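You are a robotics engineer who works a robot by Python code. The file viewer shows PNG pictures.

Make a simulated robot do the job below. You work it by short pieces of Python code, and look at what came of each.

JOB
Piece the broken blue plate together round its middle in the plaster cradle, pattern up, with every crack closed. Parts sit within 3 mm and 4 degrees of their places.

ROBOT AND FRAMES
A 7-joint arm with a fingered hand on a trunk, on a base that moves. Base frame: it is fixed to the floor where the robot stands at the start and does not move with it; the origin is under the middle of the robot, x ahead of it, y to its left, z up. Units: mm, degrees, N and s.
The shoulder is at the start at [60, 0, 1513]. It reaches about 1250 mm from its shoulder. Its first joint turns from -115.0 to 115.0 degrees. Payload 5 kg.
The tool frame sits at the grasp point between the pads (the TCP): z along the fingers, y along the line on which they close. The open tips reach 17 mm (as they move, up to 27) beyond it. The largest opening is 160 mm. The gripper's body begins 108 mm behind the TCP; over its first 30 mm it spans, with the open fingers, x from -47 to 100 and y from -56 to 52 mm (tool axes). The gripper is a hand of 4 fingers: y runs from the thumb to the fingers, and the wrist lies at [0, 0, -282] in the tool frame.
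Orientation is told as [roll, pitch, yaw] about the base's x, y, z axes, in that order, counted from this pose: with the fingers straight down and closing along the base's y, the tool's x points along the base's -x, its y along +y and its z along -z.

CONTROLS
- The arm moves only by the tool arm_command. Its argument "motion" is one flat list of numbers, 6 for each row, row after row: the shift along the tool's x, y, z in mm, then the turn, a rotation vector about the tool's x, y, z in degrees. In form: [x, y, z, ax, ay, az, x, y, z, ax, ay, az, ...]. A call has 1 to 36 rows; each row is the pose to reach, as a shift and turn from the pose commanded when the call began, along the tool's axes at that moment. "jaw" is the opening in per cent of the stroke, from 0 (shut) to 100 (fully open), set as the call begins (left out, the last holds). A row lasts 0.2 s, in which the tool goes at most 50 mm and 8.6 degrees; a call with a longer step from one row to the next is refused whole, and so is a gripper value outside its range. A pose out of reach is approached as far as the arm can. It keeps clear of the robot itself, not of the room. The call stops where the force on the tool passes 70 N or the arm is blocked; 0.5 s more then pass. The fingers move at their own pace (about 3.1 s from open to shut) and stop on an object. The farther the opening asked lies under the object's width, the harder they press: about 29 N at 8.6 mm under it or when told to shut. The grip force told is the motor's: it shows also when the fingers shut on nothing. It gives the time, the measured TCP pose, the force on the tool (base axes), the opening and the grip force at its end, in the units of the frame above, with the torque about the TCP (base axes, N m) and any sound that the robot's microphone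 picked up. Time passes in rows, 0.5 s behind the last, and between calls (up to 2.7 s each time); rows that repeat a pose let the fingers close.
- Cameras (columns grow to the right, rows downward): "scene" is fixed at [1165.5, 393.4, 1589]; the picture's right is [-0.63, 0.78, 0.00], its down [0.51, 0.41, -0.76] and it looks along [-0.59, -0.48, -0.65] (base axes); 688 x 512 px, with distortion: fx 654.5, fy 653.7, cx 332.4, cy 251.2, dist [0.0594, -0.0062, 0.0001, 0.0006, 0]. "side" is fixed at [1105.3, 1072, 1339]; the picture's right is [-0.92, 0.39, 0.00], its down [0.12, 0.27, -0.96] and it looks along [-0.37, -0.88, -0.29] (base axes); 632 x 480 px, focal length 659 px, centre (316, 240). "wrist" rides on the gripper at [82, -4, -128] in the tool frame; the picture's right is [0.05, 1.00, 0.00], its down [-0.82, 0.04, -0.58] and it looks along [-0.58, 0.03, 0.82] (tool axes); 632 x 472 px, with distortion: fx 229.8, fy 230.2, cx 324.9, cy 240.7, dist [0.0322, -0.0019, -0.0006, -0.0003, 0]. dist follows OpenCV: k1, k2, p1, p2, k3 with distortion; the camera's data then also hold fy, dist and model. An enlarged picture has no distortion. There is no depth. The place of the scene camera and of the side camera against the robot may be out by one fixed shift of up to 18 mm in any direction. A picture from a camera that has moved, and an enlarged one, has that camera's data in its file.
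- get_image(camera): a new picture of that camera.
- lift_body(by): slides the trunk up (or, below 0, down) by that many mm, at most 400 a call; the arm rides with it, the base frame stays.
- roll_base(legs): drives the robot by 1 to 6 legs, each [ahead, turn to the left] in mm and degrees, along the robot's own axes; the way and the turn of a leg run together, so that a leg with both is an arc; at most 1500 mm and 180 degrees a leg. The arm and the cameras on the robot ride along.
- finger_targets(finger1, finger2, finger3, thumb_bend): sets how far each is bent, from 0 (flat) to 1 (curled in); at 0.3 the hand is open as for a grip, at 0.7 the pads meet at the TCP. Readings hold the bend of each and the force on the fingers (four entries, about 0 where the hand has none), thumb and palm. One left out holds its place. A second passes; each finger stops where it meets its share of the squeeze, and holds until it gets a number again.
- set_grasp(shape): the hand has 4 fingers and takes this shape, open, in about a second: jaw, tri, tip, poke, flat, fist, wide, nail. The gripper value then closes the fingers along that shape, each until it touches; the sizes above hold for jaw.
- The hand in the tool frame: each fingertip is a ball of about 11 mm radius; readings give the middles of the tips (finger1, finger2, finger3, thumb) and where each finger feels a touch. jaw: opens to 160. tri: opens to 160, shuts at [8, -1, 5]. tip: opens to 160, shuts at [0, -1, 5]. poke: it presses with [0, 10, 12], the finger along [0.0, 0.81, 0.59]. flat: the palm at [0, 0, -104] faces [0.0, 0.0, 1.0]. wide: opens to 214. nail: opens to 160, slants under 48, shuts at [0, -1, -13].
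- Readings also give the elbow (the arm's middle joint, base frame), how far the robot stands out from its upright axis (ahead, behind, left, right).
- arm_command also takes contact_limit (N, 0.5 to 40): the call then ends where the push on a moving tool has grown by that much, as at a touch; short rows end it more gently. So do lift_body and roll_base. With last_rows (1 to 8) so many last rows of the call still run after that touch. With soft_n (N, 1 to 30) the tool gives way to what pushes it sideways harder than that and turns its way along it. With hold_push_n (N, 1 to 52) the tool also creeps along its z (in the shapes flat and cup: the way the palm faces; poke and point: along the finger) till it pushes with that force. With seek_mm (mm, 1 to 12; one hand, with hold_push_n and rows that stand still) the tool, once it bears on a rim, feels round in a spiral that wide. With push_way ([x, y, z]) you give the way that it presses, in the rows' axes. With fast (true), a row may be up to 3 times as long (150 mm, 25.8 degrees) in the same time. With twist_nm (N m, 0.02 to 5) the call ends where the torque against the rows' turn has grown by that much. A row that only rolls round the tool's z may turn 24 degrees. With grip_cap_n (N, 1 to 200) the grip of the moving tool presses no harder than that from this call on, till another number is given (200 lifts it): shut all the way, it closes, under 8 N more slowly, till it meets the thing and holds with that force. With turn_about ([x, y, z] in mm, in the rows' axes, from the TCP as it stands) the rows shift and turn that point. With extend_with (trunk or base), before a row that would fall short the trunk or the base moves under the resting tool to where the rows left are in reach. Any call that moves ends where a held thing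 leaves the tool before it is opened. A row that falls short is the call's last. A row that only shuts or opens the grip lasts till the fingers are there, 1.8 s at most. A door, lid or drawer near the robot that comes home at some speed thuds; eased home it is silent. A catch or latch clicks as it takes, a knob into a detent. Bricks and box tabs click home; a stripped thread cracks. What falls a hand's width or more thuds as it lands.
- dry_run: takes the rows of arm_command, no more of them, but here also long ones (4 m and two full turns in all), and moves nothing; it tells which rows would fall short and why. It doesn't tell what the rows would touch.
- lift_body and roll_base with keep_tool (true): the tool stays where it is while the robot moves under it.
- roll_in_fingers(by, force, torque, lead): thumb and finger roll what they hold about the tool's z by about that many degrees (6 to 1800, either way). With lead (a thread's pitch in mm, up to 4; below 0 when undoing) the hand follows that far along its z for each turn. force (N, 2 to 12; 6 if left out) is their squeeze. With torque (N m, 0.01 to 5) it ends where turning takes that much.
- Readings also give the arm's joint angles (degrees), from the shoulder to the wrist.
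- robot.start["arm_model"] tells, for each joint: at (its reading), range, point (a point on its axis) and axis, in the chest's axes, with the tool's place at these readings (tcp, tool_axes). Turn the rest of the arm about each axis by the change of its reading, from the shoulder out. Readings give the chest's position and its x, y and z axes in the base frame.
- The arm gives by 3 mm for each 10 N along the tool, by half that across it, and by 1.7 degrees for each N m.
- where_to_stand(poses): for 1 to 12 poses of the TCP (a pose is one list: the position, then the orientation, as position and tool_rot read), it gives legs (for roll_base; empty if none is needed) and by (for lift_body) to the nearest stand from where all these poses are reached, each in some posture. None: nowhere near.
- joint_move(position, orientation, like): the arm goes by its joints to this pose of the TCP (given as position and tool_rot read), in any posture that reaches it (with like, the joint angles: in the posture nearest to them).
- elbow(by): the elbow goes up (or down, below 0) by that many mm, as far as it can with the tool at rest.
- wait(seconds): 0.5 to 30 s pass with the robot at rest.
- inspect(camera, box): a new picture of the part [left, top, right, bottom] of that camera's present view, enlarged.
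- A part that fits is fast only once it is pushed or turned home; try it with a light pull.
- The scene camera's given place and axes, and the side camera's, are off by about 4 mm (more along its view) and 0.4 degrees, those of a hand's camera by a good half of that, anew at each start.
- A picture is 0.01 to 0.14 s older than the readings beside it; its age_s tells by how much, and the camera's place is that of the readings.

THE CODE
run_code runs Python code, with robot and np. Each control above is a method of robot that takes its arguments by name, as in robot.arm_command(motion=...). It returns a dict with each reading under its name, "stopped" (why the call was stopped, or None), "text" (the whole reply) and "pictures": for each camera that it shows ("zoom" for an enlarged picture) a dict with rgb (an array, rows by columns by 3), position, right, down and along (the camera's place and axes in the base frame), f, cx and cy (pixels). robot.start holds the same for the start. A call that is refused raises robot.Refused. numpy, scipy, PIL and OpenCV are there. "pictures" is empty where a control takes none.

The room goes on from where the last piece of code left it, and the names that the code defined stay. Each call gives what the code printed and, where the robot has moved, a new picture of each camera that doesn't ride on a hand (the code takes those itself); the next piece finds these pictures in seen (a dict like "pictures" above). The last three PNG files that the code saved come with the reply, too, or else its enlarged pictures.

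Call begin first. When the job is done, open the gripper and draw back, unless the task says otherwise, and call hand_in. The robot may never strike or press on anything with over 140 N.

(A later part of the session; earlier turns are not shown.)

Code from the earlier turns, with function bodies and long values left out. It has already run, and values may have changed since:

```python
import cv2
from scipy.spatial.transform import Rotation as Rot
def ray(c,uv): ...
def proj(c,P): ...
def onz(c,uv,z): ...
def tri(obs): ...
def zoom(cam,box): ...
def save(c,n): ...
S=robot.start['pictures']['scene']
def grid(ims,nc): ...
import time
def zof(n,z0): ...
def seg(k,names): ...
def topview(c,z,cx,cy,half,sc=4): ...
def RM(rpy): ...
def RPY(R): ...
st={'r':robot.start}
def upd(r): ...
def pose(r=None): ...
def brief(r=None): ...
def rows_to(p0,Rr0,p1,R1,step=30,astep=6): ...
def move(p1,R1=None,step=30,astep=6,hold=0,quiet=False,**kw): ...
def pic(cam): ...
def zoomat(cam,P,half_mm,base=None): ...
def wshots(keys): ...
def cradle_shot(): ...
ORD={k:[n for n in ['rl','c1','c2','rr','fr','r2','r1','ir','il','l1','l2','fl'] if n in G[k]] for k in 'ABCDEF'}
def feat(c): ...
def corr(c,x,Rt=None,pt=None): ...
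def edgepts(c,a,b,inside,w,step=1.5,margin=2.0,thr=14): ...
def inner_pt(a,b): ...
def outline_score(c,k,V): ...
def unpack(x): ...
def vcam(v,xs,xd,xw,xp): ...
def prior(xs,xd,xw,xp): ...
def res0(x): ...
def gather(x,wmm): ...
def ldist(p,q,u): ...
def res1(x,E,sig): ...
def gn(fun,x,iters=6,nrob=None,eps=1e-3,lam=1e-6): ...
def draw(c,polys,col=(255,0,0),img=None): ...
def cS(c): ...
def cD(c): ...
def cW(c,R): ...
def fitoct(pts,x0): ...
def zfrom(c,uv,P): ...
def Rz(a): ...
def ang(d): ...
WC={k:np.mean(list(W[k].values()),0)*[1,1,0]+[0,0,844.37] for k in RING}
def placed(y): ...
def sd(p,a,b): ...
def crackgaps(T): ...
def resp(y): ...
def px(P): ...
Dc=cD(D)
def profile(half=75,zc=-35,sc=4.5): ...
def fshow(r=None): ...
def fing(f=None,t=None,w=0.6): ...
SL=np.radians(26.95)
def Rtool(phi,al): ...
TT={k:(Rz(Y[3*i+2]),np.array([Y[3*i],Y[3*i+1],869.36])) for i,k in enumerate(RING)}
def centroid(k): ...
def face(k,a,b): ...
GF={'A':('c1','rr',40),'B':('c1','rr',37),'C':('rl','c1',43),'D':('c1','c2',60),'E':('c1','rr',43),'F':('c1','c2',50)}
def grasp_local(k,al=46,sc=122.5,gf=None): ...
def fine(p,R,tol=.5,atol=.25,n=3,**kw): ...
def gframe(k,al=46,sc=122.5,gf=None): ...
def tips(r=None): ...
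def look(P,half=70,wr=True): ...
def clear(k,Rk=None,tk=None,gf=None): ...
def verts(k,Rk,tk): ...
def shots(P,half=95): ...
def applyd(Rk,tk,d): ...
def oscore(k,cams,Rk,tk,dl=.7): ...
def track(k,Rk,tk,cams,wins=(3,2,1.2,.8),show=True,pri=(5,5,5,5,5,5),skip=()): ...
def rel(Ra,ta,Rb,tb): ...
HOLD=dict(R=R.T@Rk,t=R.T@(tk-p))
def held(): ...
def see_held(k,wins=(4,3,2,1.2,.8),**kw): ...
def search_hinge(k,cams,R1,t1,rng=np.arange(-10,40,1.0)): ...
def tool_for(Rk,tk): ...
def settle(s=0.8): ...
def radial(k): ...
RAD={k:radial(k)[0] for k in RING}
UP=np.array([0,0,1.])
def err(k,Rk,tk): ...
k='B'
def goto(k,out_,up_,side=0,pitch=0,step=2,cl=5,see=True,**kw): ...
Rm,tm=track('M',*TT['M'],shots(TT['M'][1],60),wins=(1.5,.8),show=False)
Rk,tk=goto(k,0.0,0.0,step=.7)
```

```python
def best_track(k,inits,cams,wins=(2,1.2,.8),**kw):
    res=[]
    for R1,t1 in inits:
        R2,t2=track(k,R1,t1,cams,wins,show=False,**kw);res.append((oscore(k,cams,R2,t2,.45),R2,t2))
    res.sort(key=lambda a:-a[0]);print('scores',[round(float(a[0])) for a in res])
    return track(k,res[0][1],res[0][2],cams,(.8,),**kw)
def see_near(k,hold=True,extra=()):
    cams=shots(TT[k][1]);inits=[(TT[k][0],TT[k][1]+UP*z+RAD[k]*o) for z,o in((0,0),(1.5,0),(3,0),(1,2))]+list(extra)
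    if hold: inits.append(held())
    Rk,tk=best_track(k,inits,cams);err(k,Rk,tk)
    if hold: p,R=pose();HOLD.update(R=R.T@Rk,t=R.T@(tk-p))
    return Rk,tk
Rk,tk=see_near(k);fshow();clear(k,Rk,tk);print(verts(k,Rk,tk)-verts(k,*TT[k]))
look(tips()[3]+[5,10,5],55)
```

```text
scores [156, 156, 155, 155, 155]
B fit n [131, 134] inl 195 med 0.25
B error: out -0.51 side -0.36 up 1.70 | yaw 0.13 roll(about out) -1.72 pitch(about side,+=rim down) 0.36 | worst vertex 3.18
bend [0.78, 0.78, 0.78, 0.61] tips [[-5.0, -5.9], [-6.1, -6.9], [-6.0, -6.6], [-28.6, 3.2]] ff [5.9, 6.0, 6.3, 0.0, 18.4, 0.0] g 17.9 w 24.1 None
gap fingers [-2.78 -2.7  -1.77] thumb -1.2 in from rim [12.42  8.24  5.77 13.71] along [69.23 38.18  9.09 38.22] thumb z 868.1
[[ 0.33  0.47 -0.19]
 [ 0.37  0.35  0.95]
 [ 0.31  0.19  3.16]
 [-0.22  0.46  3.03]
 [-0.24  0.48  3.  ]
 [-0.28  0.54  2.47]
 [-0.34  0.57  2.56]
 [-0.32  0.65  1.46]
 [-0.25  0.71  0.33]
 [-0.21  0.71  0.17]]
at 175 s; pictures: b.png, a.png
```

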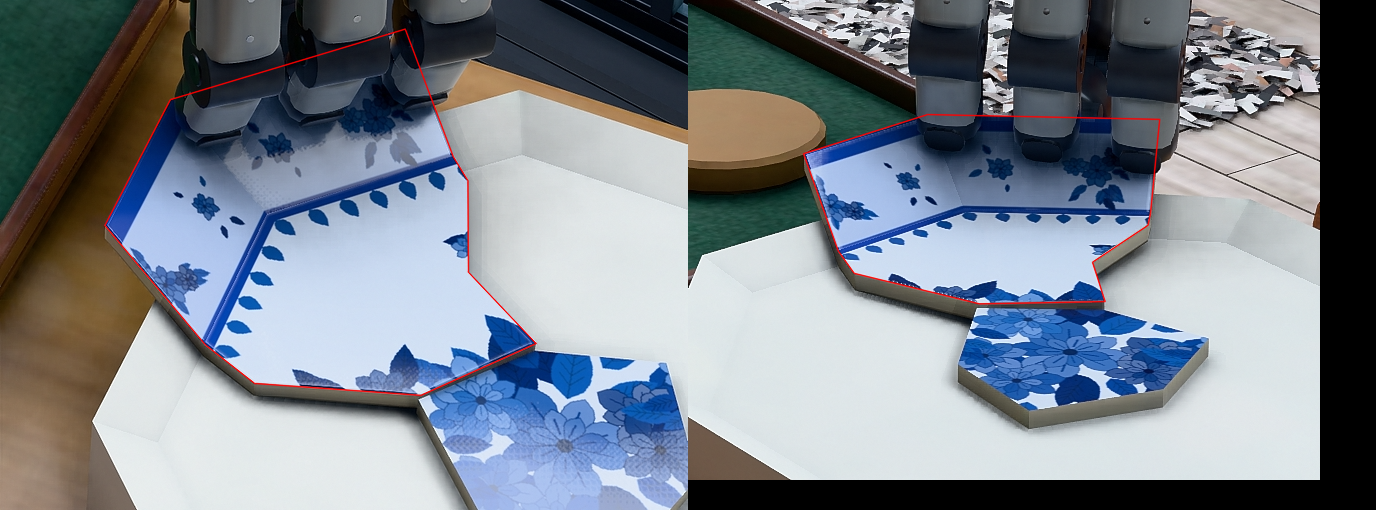

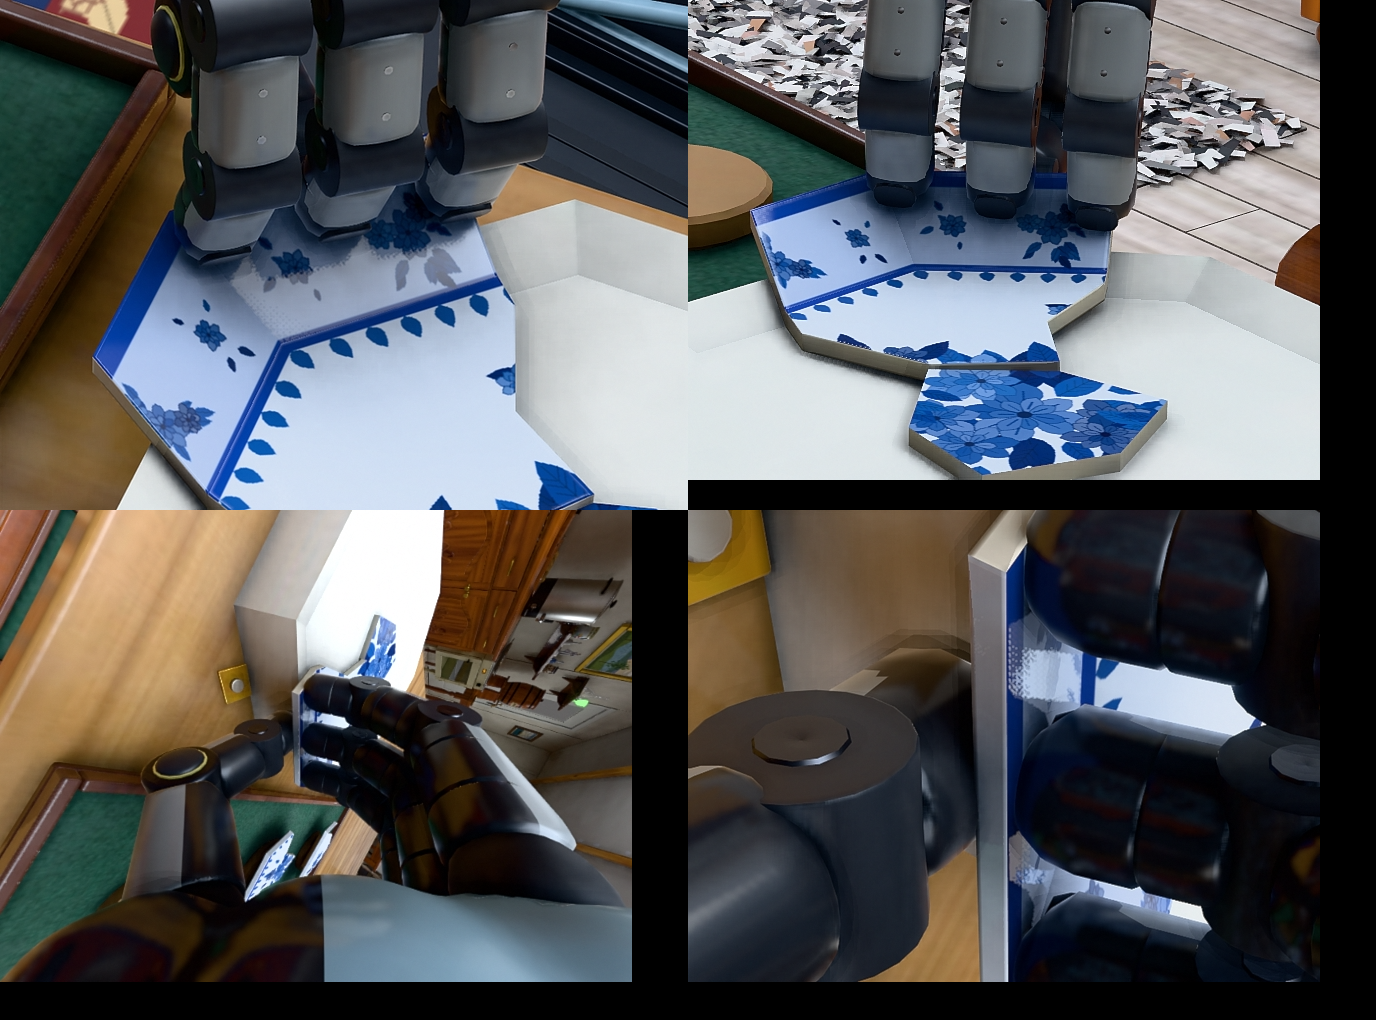

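```python
fing(None,.59);fing(None,.55)
Rk,tk=see_near(k,hold=False);clear(k,Rk,tk)
```

```text
bend [0.78, 0.78, 0.78, 0.59] tips [[-5.0, -5.9], [-4.6, -6.4], [-6.0, -7.1], [-34.3, 4.3]] ff [0.0, 0.1, 0.1, 0.0, 0.1, 0.0] g 0.1 w 28.3 None
bend [0.78, 0.78, 0.78, 0.55] tips [[-5.0, -5.9], [-4.6, -6.4], [-6.0, -7.1], [-42.7, 3.9]] ff [0.0, 0.0, 0.1, 0.0, 0.0, 0.0] g 0.1 w 33.8 None
scores [153, 153, 153, 152]
B fit n [132, 138] inl 199 med 0.29
B error: out -0.53 side -1.19 up 0.33 | yaw 1.49 roll(about out) -0.21 pitch(about side,+=rim down) 0.53 | worst vertex 2.71
gap fingers [ 0.21  0.68 -0.57] thumb 10.8 in from rim [12.43  8.85  4.6  10.78] along [68.88 38.89  7.97 37.92] thumb z 856.5
at 178 s; pictures: scene, side, b.png
```

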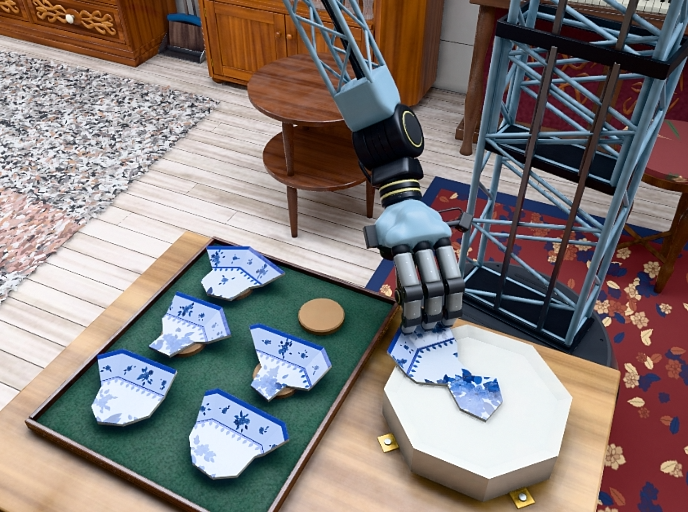

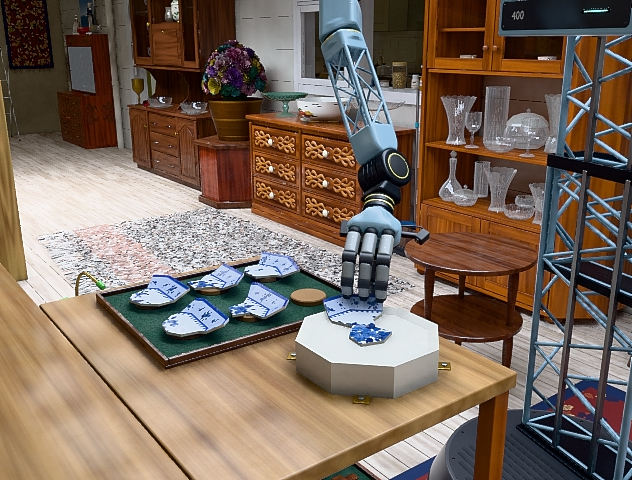

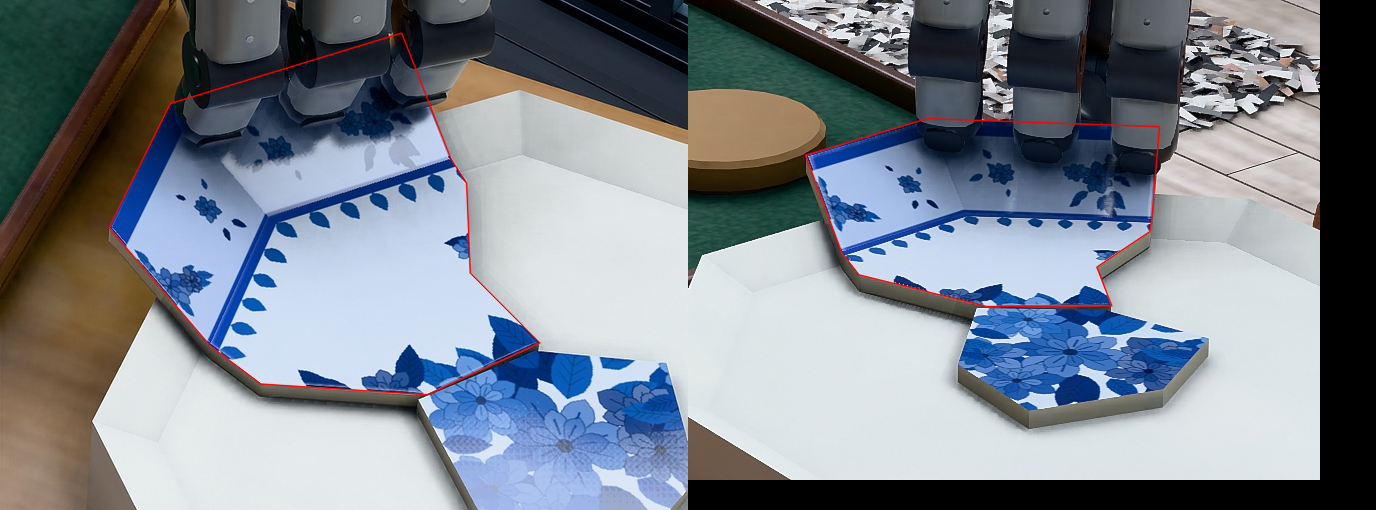

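```python
def faceframe(k,Rk):
    a,b,t=GF[k];n=Rk@face(k,a,b)[3];n[2]=0;n/=np.linalg.norm(n)
    return -n*np.sin(SL)+UP*np.cos(SL),n*np.cos(SL)+UP*np.sin(SL),n
def withdraw(k):
    up_,out_,n=faceframe(k,TT[k][0]);p,R=pose()
    move(p+up_*4.5,R,step=2,quiet=True);p,R=pose();move(p+out_*32,R,step=6,quiet=True);p,R=pose();move(p+UP*60+n*10,R,step=15);settle()
withdraw(k)
Rk,tk=see_near(k,hold=False);print(verts(k,Rk,tk)-verts(k,*TT[k]))
Rm,tm=track('M',*TT['M'],shots(TT['M'][1],60),wins=(1.5,.8),show=False,skip=('m0',));print('M',rel(Rm,tm,*TT['M']))
save(grid([zoomat('scene',TT['M'][1]+[-10,-35,0],50,cS(S))['rgb'],zoomat('side',TT['M'][1]+[-10,-35,0],50,Dc)['rgb']],2),'a.png')
```

```text
t 182.2 p [581.1, 70.1, 971.2] rot [51.3, -2.2, -35.6] F [0.4, -0.7, 0.2] T [0.0, 0.05, 0.02] w 33.8 g 0.0 stop None q [44.3, 82.2, 25.1, 121.3, -55.6, -32.6, -45.3]
scores [212, 212, 212, 212]
B fit n [178, 178] inl 285 med 0.30
B error: out -0.45 side -1.28 up 0.35 | yaw 1.41 roll(about out) -0.40 pitch(about side,+=rim down) 0.46 | worst vertex 2.73
[[ 0.17  1.69 -0.33]
 [ 0.46  0.53 -0.22]
 [-0.45 -0.99  0.42]
 [-1.24 -0.37  0.61]
 [-1.43 -0.25  0.66]
 [-1.84  0.42  0.69]
 [-2.49  0.66  0.89]
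 [-2.13  1.46  0.6 ]
 [-1.24  2.03  0.15]
 [-0.82  1.97  0.  ]]
M [ 0.16  0.04 -0.05 -0.03 -0.65 -0.08]
at 183 s; pictures: scene, side, b.png, a.png
```

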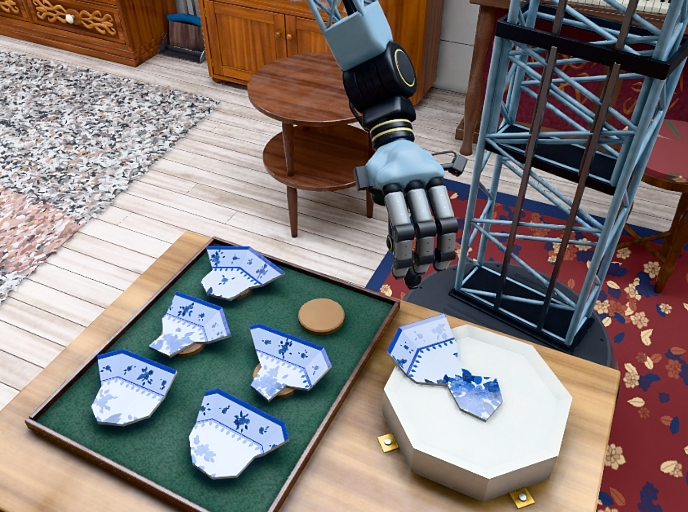

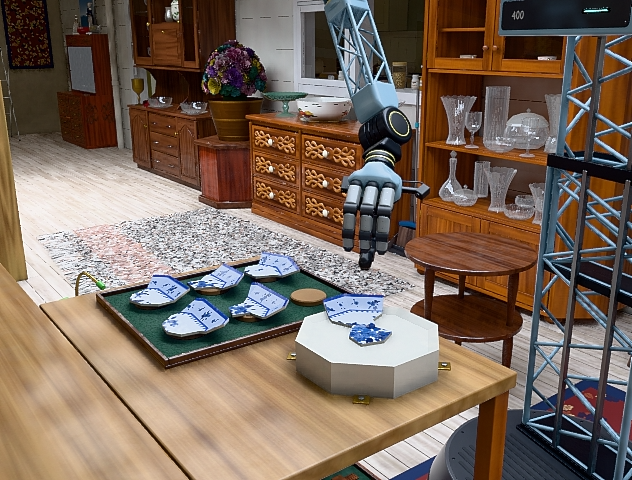

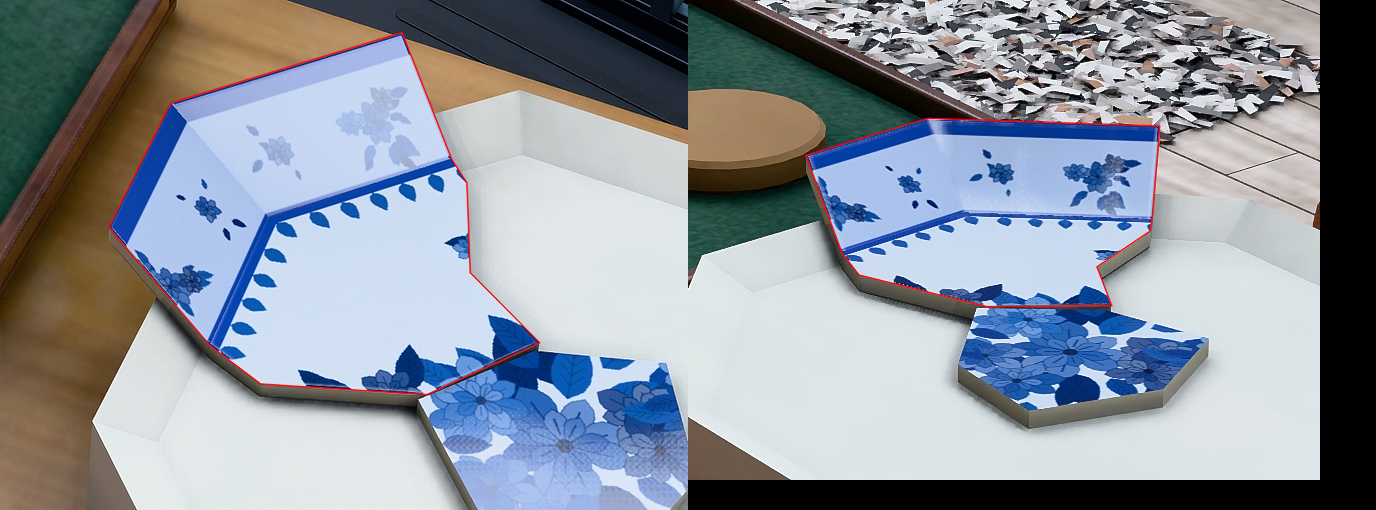

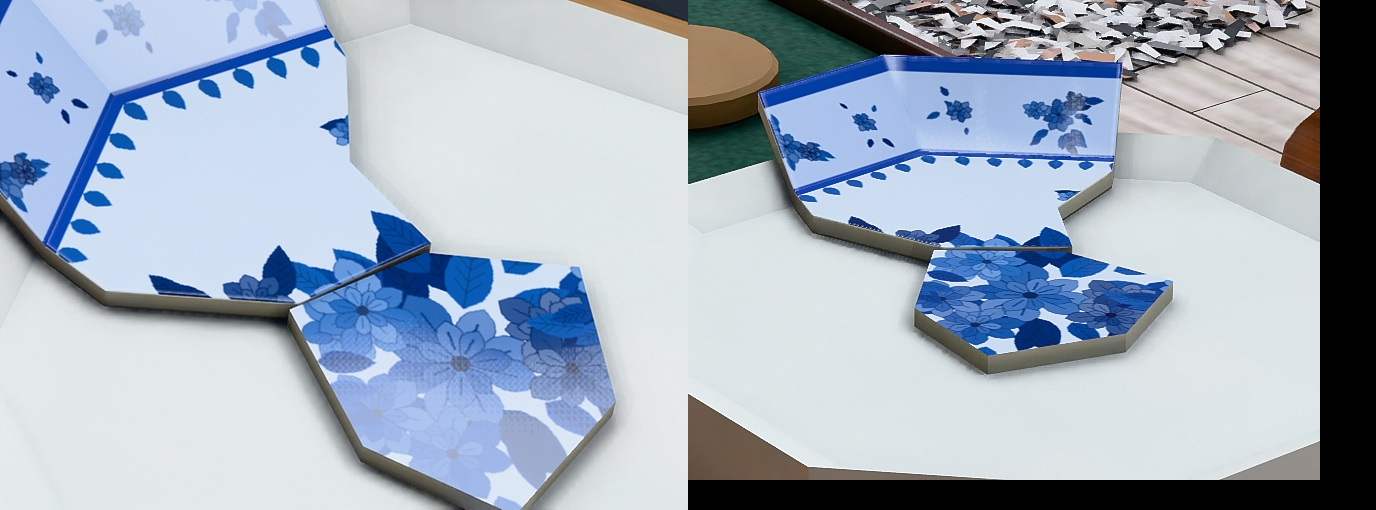

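```python
PL={'B':(Rk,tk)}
move([600,130,990],RM([15,0,0]),quiet=True)
fing(.85,.5)
a,b=verts('B',*PL['B'])[[ORD['B'].index('ir'),ORD['B'].index('r1')]];e=(b-a)/np.linalg.norm(b-a);pd=np.array([-e[1],e[0],0]);print(ang(pd))
cp=a+.5*(b-a)
def Rpush(pd): return RM([0,0,ang(-pd)-90])
Rn=Rpush(pd);print(RPY(Rn))
move([640,160,980],Rn,hold=1);settle()
save(profile(),'a.png');fshow()
```

```text
bend [0.85, 0.85, 0.85, 0.5] tips [[-16.1, -20.1], [-16.0, -20.0], [-16.4, -20.0], [-52.1, 3.9]] ff [0.0, 0.1, 0.0, 0.2, 0.0, 0.1] g 0.1 w 38.0 None
-19.229210184171645
[ 0.    0.   70.77]
t 189.5 p [641.3, 161.7, 980.2] rot [-0.1, -0.1, 71.2] F [0.0, 1.0, -0.5] T [0.01, -0.04, 0.01] w 38.0 g 0.0 stop None q [5.9, 68.0, 26.1, 104.9, -70.1, 25.6, -88.6]
bend [0.85, 0.85, 0.85, 0.5] tips [[-16.1, -20.1], [-16.0, -20.0], [-16.4, -20.0], [-52.1, 3.9]] ff [0.0, 0.0, 0.0, 0.1, 0.0, 0.0] g 0.1 w 38.0 None
at 190 s; pictures: scene, side, a.png
```

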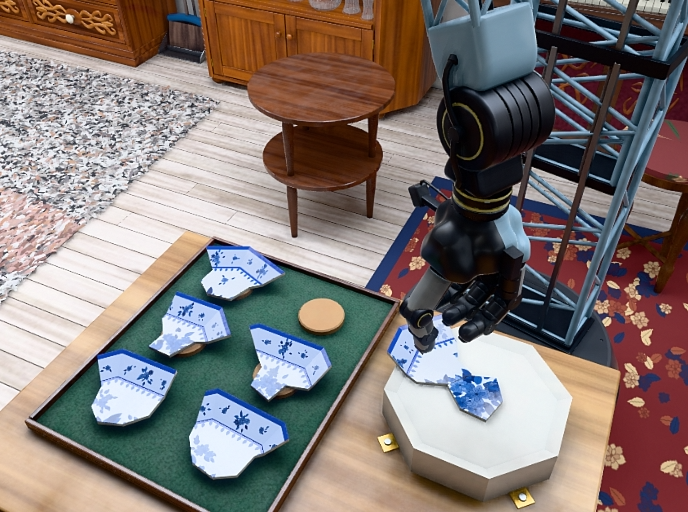

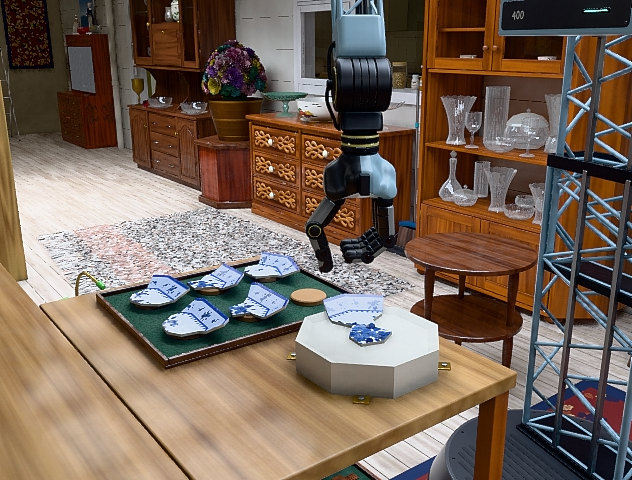

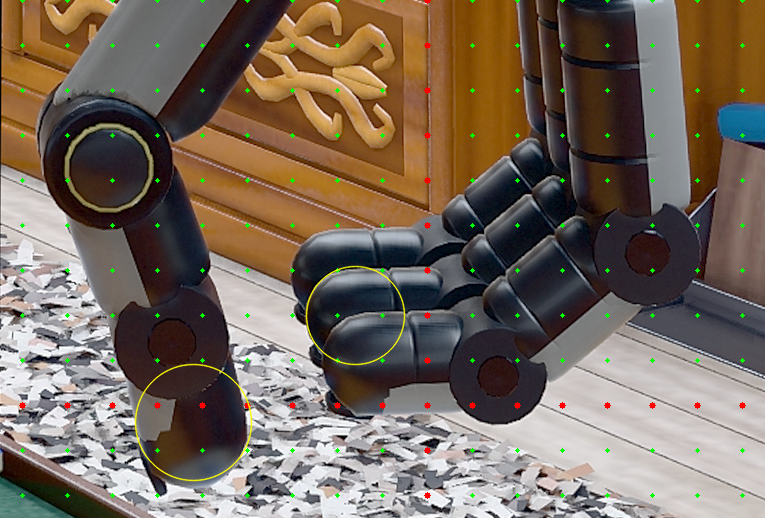

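```python
NAIL=np.array([0,-60.5,18.0])
def shift(d,step=1.0,cl=None,w=.8):
    p,R=pose();kw={} if cl is None else dict(contact_limit=cl)
    r=move(p+np.array(d,float),R,step=step,quiet=True,**kw);s=r['stopped']
    if w: r=settle(w)
    print('shift',np.round(d,1),'stop',s and s[:30],'F',r.get('mean force'),'ff',r['finger forces'],'p',r['position']);return r
tgt=cp-pd*6;tgt[2]=866.3
move(tgt+UP*25-Rn@NAIL,Rn,step=10,hold=1);settle()
move(tgt+UP*5-Rn@NAIL,Rn,step=4,hold=1,contact_limit=4);settle()
move(tgt-Rn@NAIL,Rn,step=1.5,contact_limit=4);r=settle();fshow();print(r['mean force'])
p,R=pose();print(p+R@NAIL)
look(tgt,45)
```

```text
t 193.1 p [547.4, 188.6, 910.4] rot [-0.3, 0.0, 71.1] F [0.5, -0.3, -0.8] T [0.03, 0.05, 0.01] w 38.0 g 0.0 stop None q [-9.4, 70.7, 12.5, 111.1, -97.6, 11.9, -49.8]
t 195.8 p [548.4, 188.2, 889.9] rot [0.5, -0.2, 70.6] F [0.2, 0.4, 0.2] T [0.03, 0.0, -0.02] w 38.0 g 0.0 stop None q [-10.0, 72.9, 11.6, 108.9, -95.6, 10.8, -51.3]
t 197.7 p [548.1, 188.8, 884.0] rot [0.1, 0.3, 70.5] F [0.8, -0.1, 0.5] T [0.0, 0.01, 0.0] w 38.0 g 0.0 stop None q [-10.1, 73.7, 11.7, 108.4, -97.3, 11.4, -49.6]
bend [0.85, 0.85, 0.85, 0.5] tips [[-16.1, -20.1], [-16.0, -20.0], [-16.4, -20.0], [-52.1, 3.9]] ff [0.0, 0.0, 0.0, 0.1, 0.0, 0.0] g 0.0 w 38.0 None
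[-0.32, 0.19, 0.02]
[605.18 168.56 866.09]
at 199 s; pictures: scene, side, a.png
```

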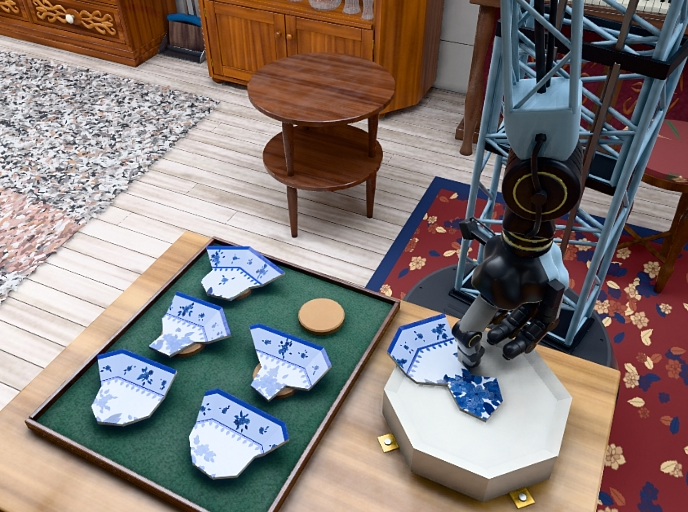

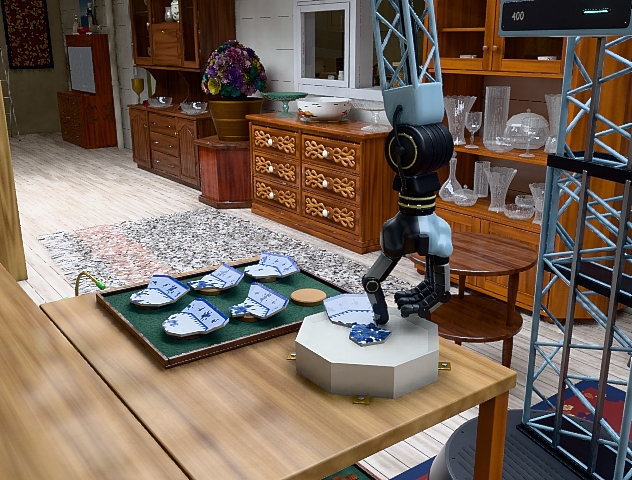

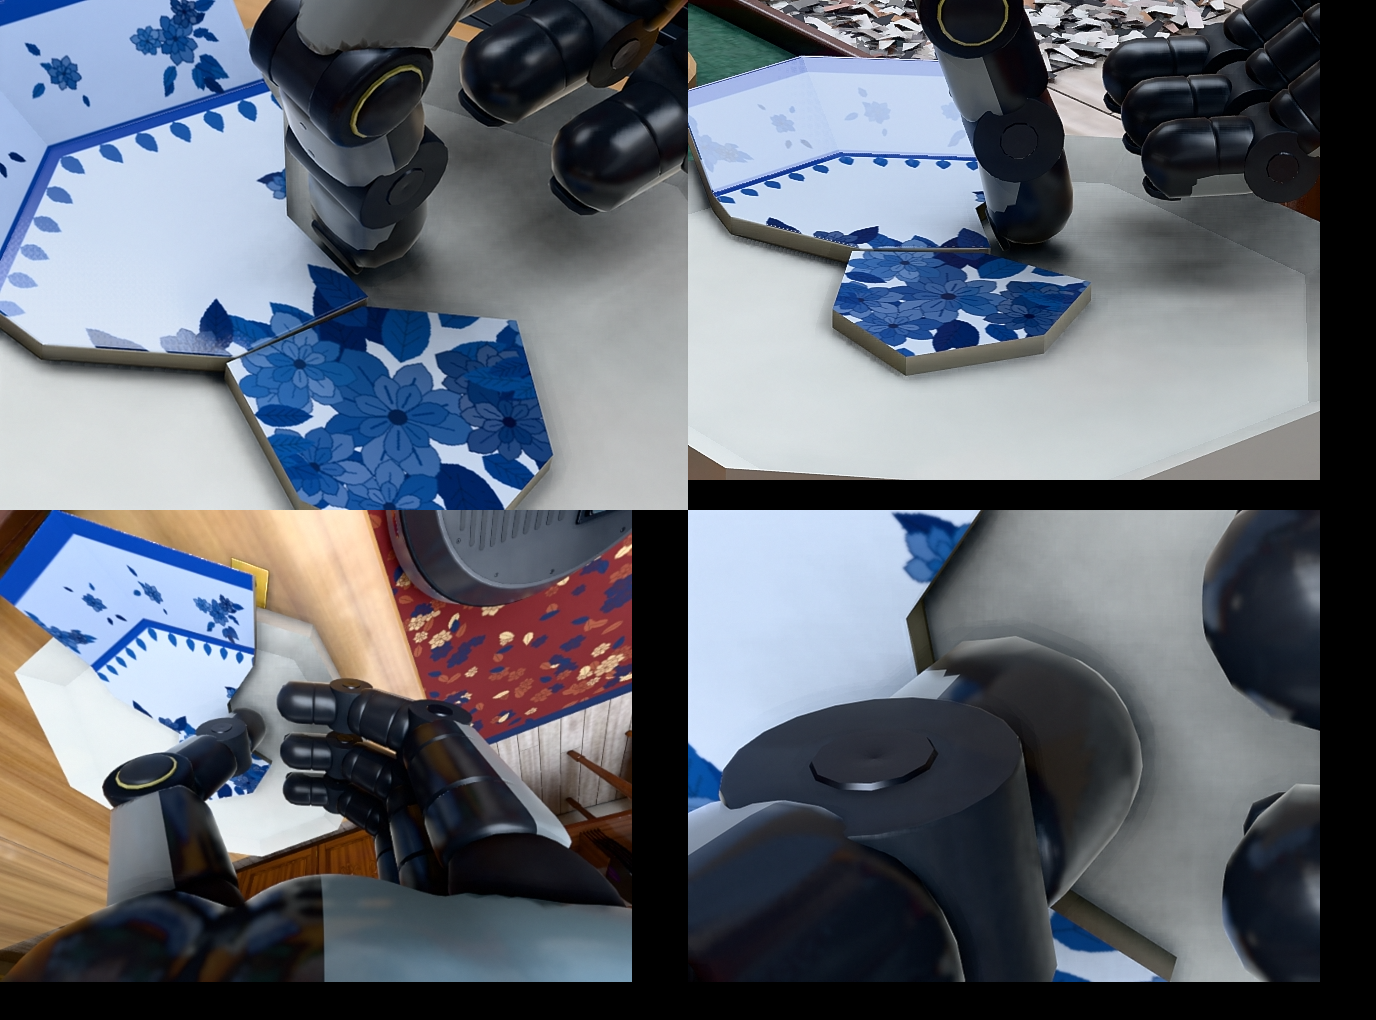

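```python
def upd_pl(k,show=True,**kw):
    Rk,tk=track(k,*PL[k],shots(TT[k][1]),(2,1.2,.8),show=show,**kw);PL[k]=(Rk,tk);err(k,Rk,tk);return Rk,tk
def verr(k,n): i=ORD[k].index(n);return (verts(k,*PL[k])-verts(k,*TT[k]))[i]
shift(pd*3)
for i in range(10):
    upd_pl('B',show=False);e_=verr('B','ir')@pd;print('   ir err along push %.2f'%e_)
    if e_>-.45:break
    shift(pd*min(1.0,-e_),step=.5)
upd_pl('B')
```

```text
shift [ 2.8 -1.   0. ] stop None F [0.14, -0.27, 0.05] ff [0.1, 0.0, 0.0, 0.0, 0.0, 0.0] p [551.6, 187.0, 883.7]
B error: out -0.40 side -1.30 up 0.33 | yaw 1.33 roll(about out) -0.37 pitch(about side,+=rim down) 0.42 | worst vertex 2.66
   ir err along push -2.52
shift [ 0.9 -0.3  0. ] stop None F [-0.18, 0.24, -0.12] ff [0.0, 0.0, 0.0, 0.0, 0.3, 0.0] p [553.0, 186.1, 883.4]
B error: out -0.48 side -1.18 up 0.38 | yaw 1.17 roll(about out) -0.30 pitch(about side,+=rim down) 0.04 | worst vertex 2.32
   ir err along push -2.26
shift [ 0.9 -0.3  0. ] stop None F [-0.5, 0.02, 0.29] ff [0.0, 0.0, 0.0, 0.1, 0.5, 0.1] p [553.5, 187.5, 883.9]
B error: out -0.46 side -0.78 up -0.05 | yaw 0.30 roll(about out) 0.02 pitch(about side,+=rim down) -0.29 | worst vertex 1.20
   ir err along push -1.08
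shift [ 0.9 -0.3  0. ] stop None F [-0.01, 0.16, 0.19] ff [0.0, 0.1, 0.1, 0.1, 0.2, 0.0] p [555.5, 186.8, 884.1]
B error: out -0.47 side -0.78 up -0.05 | yaw 0.26 roll(about out) 0.01 pitch(about side,+=rim down) -0.29 | worst vertex 1.16
   ir err along push -1.05
shift [ 0.9 -0.3  0. ] stop None F [-0.18, 0.2, 0.39] ff [0.1, 0.1, 0.1, 0.0, 0.6, 0.1] p [555.8, 187.6, 883.8]
B error: out -0.46 side -0.48 up -0.07 | yaw -0.10 roll(about out) 0.02 pitch(about side,+=rim down) -0.31 | worst vertex 0.86
   ir err along push -0.43
B fit n [146, 110] inl 199 med 0.25
B error: out -0.47 side -0.48 up -0.05 | yaw -0.13 roll(about out) 0.01 pitch(about side,+=rim down) -0.31 | worst vertex 0.91
at 206 s; pictures: scene, side, b.png
```

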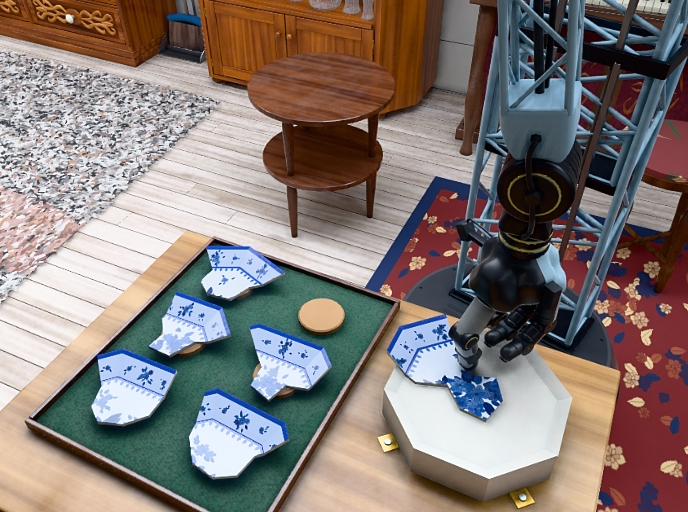

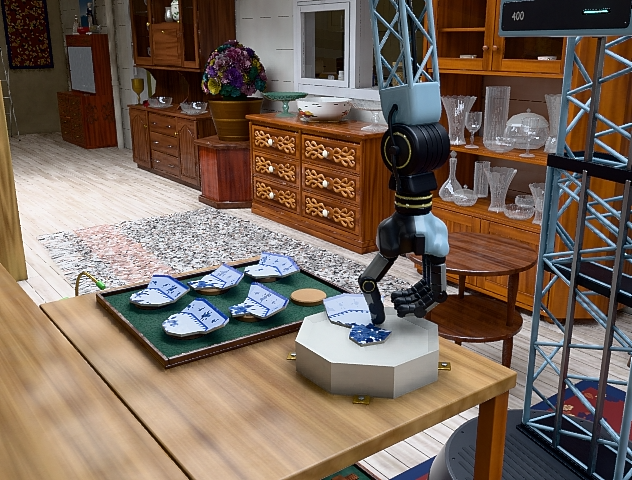

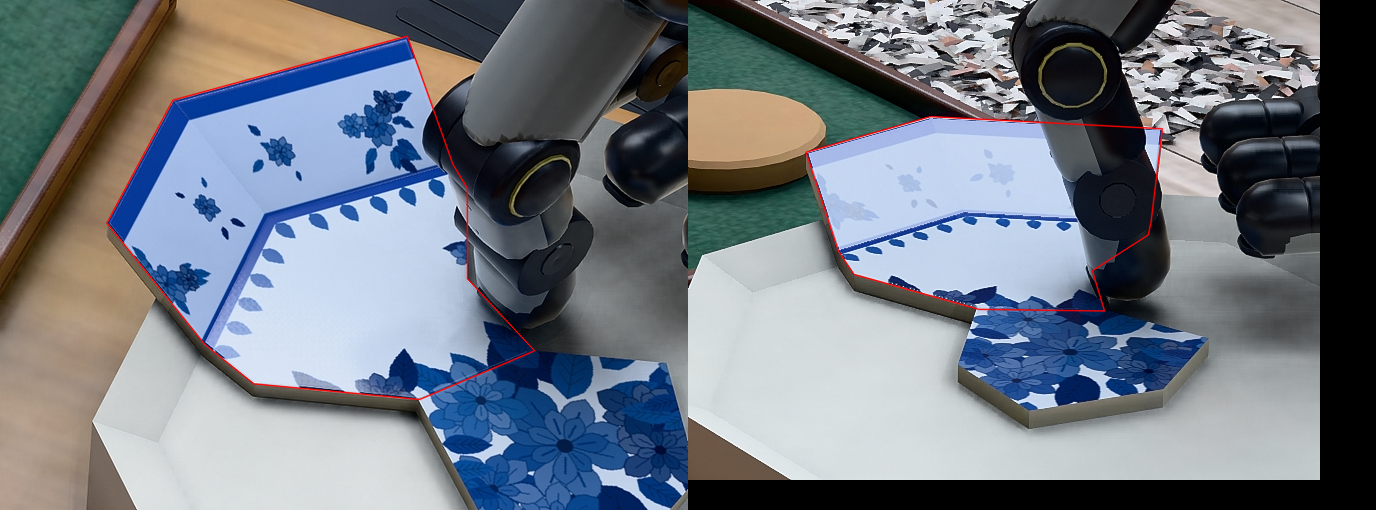

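```python
shift(-pd*4,step=2,w=0);shift(UP*100,step=15,w=0);upd_pl('B',show=False)
fing(.3,.3)
move([520,200,1050],RM([0,0,0]),quiet=True)
move([400,330,1020],RM([0,15,0]),hold=1);settle()
wa=cW(pic('wrist'),pose()[1])
move([400,20,1020],RM([0,15,0]),hold=1);settle()
wb=cW(pic('wrist'),pose()[1])
save(cv2.resize(grid([wa['rgb'],wb['rgb']],2),None,fx=1.5,fy=1.5,interpolation=cv2.INTER_CUBIC),'a.png')
```

```text
shift [-3.8  1.3 -0. ] stop None F None ff [0.0, 0.1, 0.1, 0.1, 0.0, 0.0] p [553.0, 187.4, 883.5]
shift [  0.   0. 100.] stop None F None ff [0.1, 0.0, 0.1, 0.0, 0.1, 0.0] p [551.4, 187.3, 982.8]
B error: out -0.50 side -0.49 up -0.02 | yaw -0.11 roll(about out) -0.02 pitch(about side,+=rim down) -0.29 | worst vertex 0.91
bend [0.47, 0.47, 0.47, 0.35] tips [[55.7, 8.1], [55.5, 8.0], [56.3, 8.1], [-80.6, 7.8]] ff [0.0, 0.0, 0.0, 0.1, 0.0, 0.0] g 0.0 w 125.3 None
t 215.4 p [401.0, 328.5, 1020.3] rot [0.2, 14.6, 0.1] F [0.4, 0.2, 0.5] T [0.03, -0.02, 0.02] w 170.7 g 0.1 stop None q [-15.2, 62.7, 26.2, 117.4, -45.7, 22.2, -14.2]
t 219.0 p [397.4, 20.3, 1019.2] rot [-0.1, 15.3, 0.1] F [-0.6, 0.5, 0.3] T [-0.03, 0.05, 0.02] w 170.7 g 0.0 stop None q [9.0, 58.4, 11.8, 131.7, -60.7, 12.2, -29.9]
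at 220 s; pictures: scene, side, a.png
```

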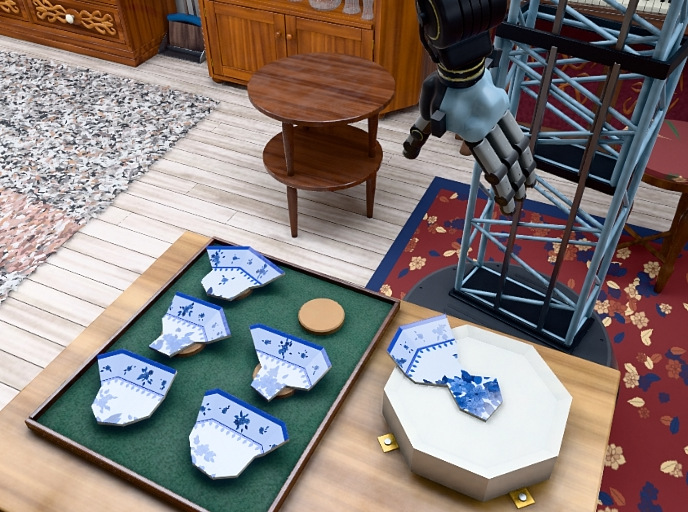

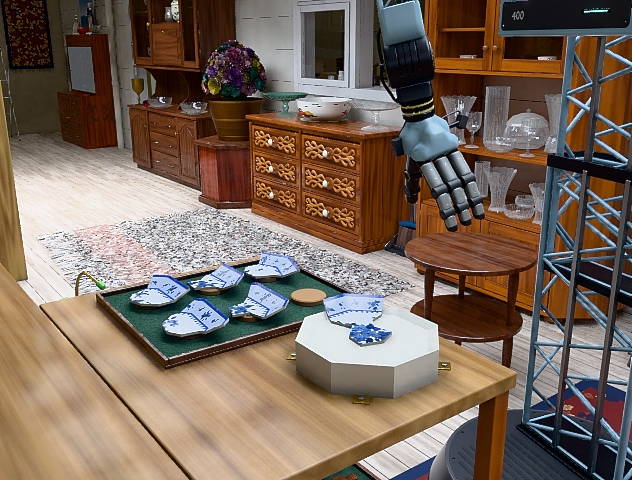

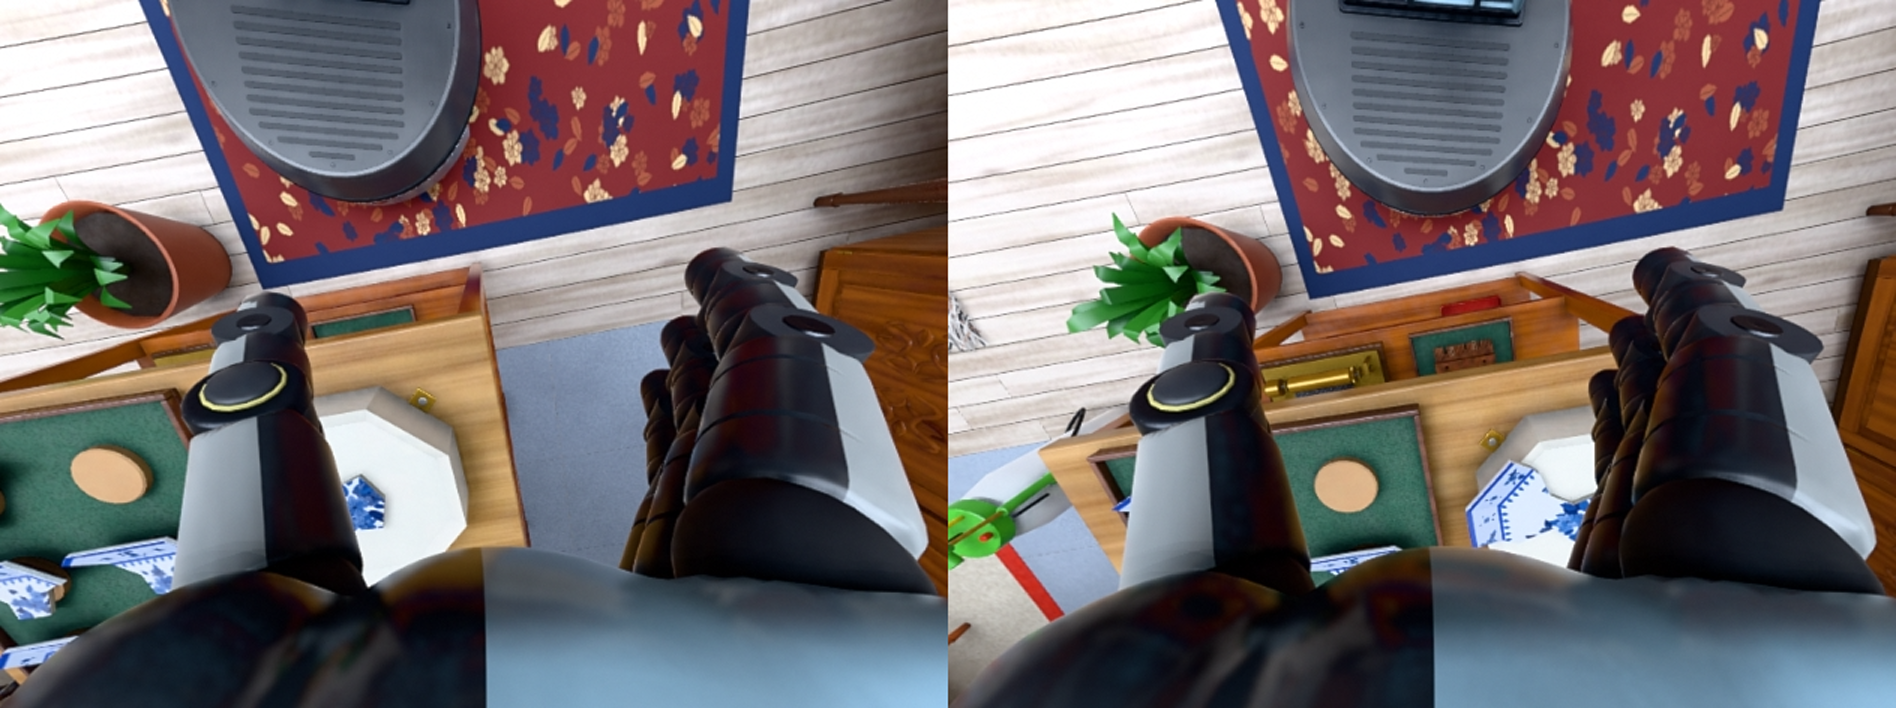

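```python
def t2(a,b): return tri([(wa,np.array(a)/1.5),(wb,(np.array(b)-[948,0])/1.5)])
print('leg foot',t2((480,266),(1522,273)),onz(wa,np.array([480,266])/1.5,0))
print('rug corner',t2((731,201),(1783,208)),t2((265,288),(1311,298)))
print('table corner',onz(wa,np.array([484,314])/1.5,817.5),'far-left',onz(wb,(np.array([1041,449])-[948,0])/1.5,817.5))
print('left leg foot',onz(wb,(np.array([1308,311])-[948,0])/1.5,0))
print('base front screw',t2((335,165),(1427,182)))
print('base low edge',onz(wa,np.array([[365,205],[440,180],[470,130],[482,60]])/1.5,60))
print('cabinet foot',onz(wa,np.array([[822,252],[815,310],[815,200]])/1.5,0))
print('pot',onz(wb,(np.array([[1282,265]])-[948,0])/1.5,0))
AM=robot.start['arm_model']
QA=np.array(AM['at']);QR=np.array(AM['range']);QP=np.array(AM['point']);QX=np.array(AM['axis'])
def fk(q,chest=(0,0,1517),head=0):
    R=np.eye(3);t=np.zeros(3);pts=[]
    for i in range(7):
        pts.append(R@QP[i]+t);Ri=Rot.from_rotvec(QX[i]/np.linalg.norm(QX[i])*np.radians(q[i]-QA[i])).as_matrix();t=t+R@(QP[i]-Ri@QP[i]);R=R@Ri
    H=Rz(head);return H@(R@np.array(AM['tcp'])+t)+chest,H@R@np.array(AM['tool_axes']).T,np.array(pts)@H.T+chest
print(fk(st['r']['joint angles'],st['r']['chest position'])[:2],pose())
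```

```text
leg foot (array([459.5 , 324.12,  -5.91]), [3.7415080811881416, 3.7415080811882078]) [[462.72 324.2    0.  ]]
rug corner (array([ 234.42, 1073.24,   11.86]), [3.166202693520029, 3.166202693520014]) (array([ 571.71, -367.06,    9.19]), [0.6617448416415982, 0.6617448416414373])
table corner [[435.45 329.52 817.5 ]] far-left [[ 605.78 -401.08  817.5 ]]
left leg foot [[ 618.45 -383.17    0.  ]]
base front screw (array([246.14,   3.33, 305.98]), [1.5689245673040477, 1.5689245673040317])
base low edge [[307.15 -14.54  60.  ]
 [230.06 200.38  60.  ]
 [106.83 281.03  60.  ]
 [-42.08 306.41  60.  ]]
cabinet foot [[ 370.51 1413.21    0.  ]
 [ 554.79 1465.42    0.  ]
 [ 224.51 1331.05    0.  ]]
pot [[ 473.68 -454.3     0.  ]]
(array([ 399.7 ,   19.45, 1014.03]), array([[-0.96, -0.  , -0.26],
       [-0.  ,  1.  , -0.  ],
       [ 0.26, -0.  , -0.96]])) (array([ 397.4,   20.3, 1019.2]), array([[-0.96, -0.  , -0.26],
       [-0.  ,  1.  , -0.  ],
       [ 0.26, -0.  , -0.96]]))
at 220 s; pictures: none, as the robot has not moved
```

```python
def fkj(q):
    R=np.eye(3);t=np.zeros(3);pts=[];ax=[]
    for i in range(7):
        a=QX[i]/np.linalg.norm(QX[i]);pts.append(R@QP[i]+t);ax.append(R@a);Ri=cv2.Rodrigues(a*np.radians(q[i]-QA[i]))[0];t=t+R@(QP[i]-Ri@QP[i]);R=R@Ri
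    p=R@np.array(AM['tcp'])+t;ax=np.array(ax)
    return p,R@np.array(AM['tool_axes']).T,np.r_[np.cross(ax,p-np.array(pts)).T,ax.T*300]
def ik(p,R,q,chest,head=0):
    H=Rz(head);p=H.T@(p-np.array(chest));R=H.T@R;q=np.array(q,float);mid=QR.mean(1);hw=(QR[:,1]-QR[:,0])/2
    for it in range(60):
        p1,R1,J=fkj(q);e=np.r_[p-p1,Rot.from_matrix(R@R1.T).as_rotvec()*300]
        Ji=J.T@np.linalg.inv(J@J.T+np.eye(6)*100);u=(q-mid)/hw
        dq=Ji@e+(np.eye(7)-Ji@J)@(-0.25*u**5-.02*u)
        dq*=min(1,.3/np.abs(dq).max());q=np.clip(q+np.degrees(dq),QR[:,0],QR[:,1])
        if it>15 and np.abs(dq).max()<2e-3:break
    return q,np.linalg.norm(e),np.minimum(q-QR[:,0],QR[:,1]-q).min()
def poses_for(k):
    p,R=grasp_local(k,49);p2,R2=grasp_local(k,39)
    return (p+WC[k],R),(TT[k][0]@p2+TT[k][1],TT[k][0]@R2),(TT[k][0]@p2+TT[k][1]+UP*70+RAD[k]*40,TT[k][0]@R2)
seeds=[[0,60,0,100,0,30,-60],[0,60,40,100,-40,60,-120],[0,60,-40,100,40,60,60],[30,90,20,120,0,-60,-50]]
def margin(P,chest,head):
    best=(-99,None)
    for s in seeds:
        q,e,m=ik(*P,s,chest,head)
        m=m if e<3 else -e/10
        if m>best[0]:best=(m,q)
    return best
t0=time.time()
for bx,by,hd in[(150,150,0),(120,300,0),(200,560,-30),(330,640,-50),(500,700,-77)]:
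    for z in(1517,1400,1300):
        print((bx,by,hd,z),{k:[round(margin(P,(bx,by,z),hd)[0]) for P in poses_for(k)[:2]] for k in 'ACFDE'})
print(time.time()-t0)
```

```text
(150, 150, 0, 1517) {'A': [34, 40], 'C': [51, 34], 'F': [44, 19], 'D': [34, 22], 'E': [52, 13]}
(150, 150, 0, 1400) {'A': [22, 43], 'C': [40, 34], 'F': [33, 23], 'D': [23, 9], 'E': [49, -2]}
(150, 150, 0, 1300) {'A': [15, 41], 'C': [33, 33], 'F': [26, 21], 'D': [15, 0], 'E': [43, -16]}
(120, 300, 0, 1517) {'A': [51, 50], 'C': [30, 21], 'F': [58, 25], 'D': [49, 17], 'E': [43, 19]}
(120, 300, 0, 1400) {'A': [40, 53], 'C': [28, 23], 'F': [47, 25], 'D': [38, 3], 'E': [42, 6]}
(120, 300, 0, 1300) {'A': [33, 48], 'C': [28, 21], 'F': [40, 23], 'D': [31, -9], 'E': [41, -5]}
(200, 560, -30, 1517) {'A': [43, 50], 'C': [19, 10], 'F': [55, 37], 'D': [48, 16], 'E': [-2, 35]}
(200, 560, -30, 1400) {'A': [41, 40], 'C': [46, 15], 'F': [60, 37], 'D': [47, 2], 'E': [34, 24]}
(200, 560, -30, 1300) {'A': [41, 33], 'C': [56, 13], 'F': [59, 36], 'D': [46, -10], 'E': [46, 16]}
(330, 640, -50, 1517) {'A': [50, 38], 'C': [-2, 23], 'F': [55, 49], 'D': [54, 18], 'E': [-3, 42]}
(330, 640, -50, 1400) {'A': [54, 27], 'C': [36, 24], 'F': [65, 51], 'D': [56, 4], 'E': [31, 31]}
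(330, 640, -50, 1300) {'A': [53, 19], 'C': [48, 22], 'F': [58, 49], 'D': [55, -7], 'E': [45, 24]}
(500, 700, -77, 1517) {'A': [34, 26], 'C': [-4, 34], 'F': [54, 44], 'D': [53, 24], 'E': [-3, 46]}
(500, 700, -77, 1400) {'A': [53, 14], 'C': [22, 35], 'F': [64, 43], 'D': [65, 12], 'E': [30, 41]}
(500, 700, -77, 1300) {'A': [62, 5], 'C': [39, 33], 'F': [57, 36], 'D': [62, 3], 'E': [44, 34]}
24.206079959869385
at 220 s; pictures: none, as the robot has not moved
```

```python
move([480,0,1100],RM([10,0,-30]),quiet=True)
r=upd(robot.roll_base(legs=[[0,54.6],[230,0],[0,-54.6]]));print(r['text'])
```

```text
time: 228.4
position: [610.5, 214.6, 1099.9]
tool_rot: [10.2, 0.3, -27.5]
contact_force: [-1.0, 0.0, 0.1]
ft_torque: [0.0, 0.03, 0.03]
gripper_width: 170.7
grip_force: 0.1
shape: fingers
bend: [0.3, 0.3, 0.3, 0.28]
finger forces: [0.0, 0.0, 0.1, 0.0, 0.0, 0.0]
fingertips: [[29.8, 90.0, 5.5], [-0.8, 91.4, 6.7], [-30.0, 90.6, 6.5], [-0.9, -92.9, 4.0]]
joint angles: [7.8, 45.4, 1.5, 138.2, -49.0, -11.2, -17.7]
elbow: [571.4, 161.2, 1834.1]
trunk travel left (down, up): [-870.0, 120.0]
robot x, y, heading: [128.5, 191.2, 2.9]
stands out: [570.0, 310.0, 350.0, 350.0]
chest position: [128.0, 192.7, 1518.9]
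chest axes: [[0.9989, 0.0479, -0.0001], [-0.0479, 0.9989, -0.0002], [0.0001, 0.0002, 1.0]]
at 228 s; pictures: scene, side
```

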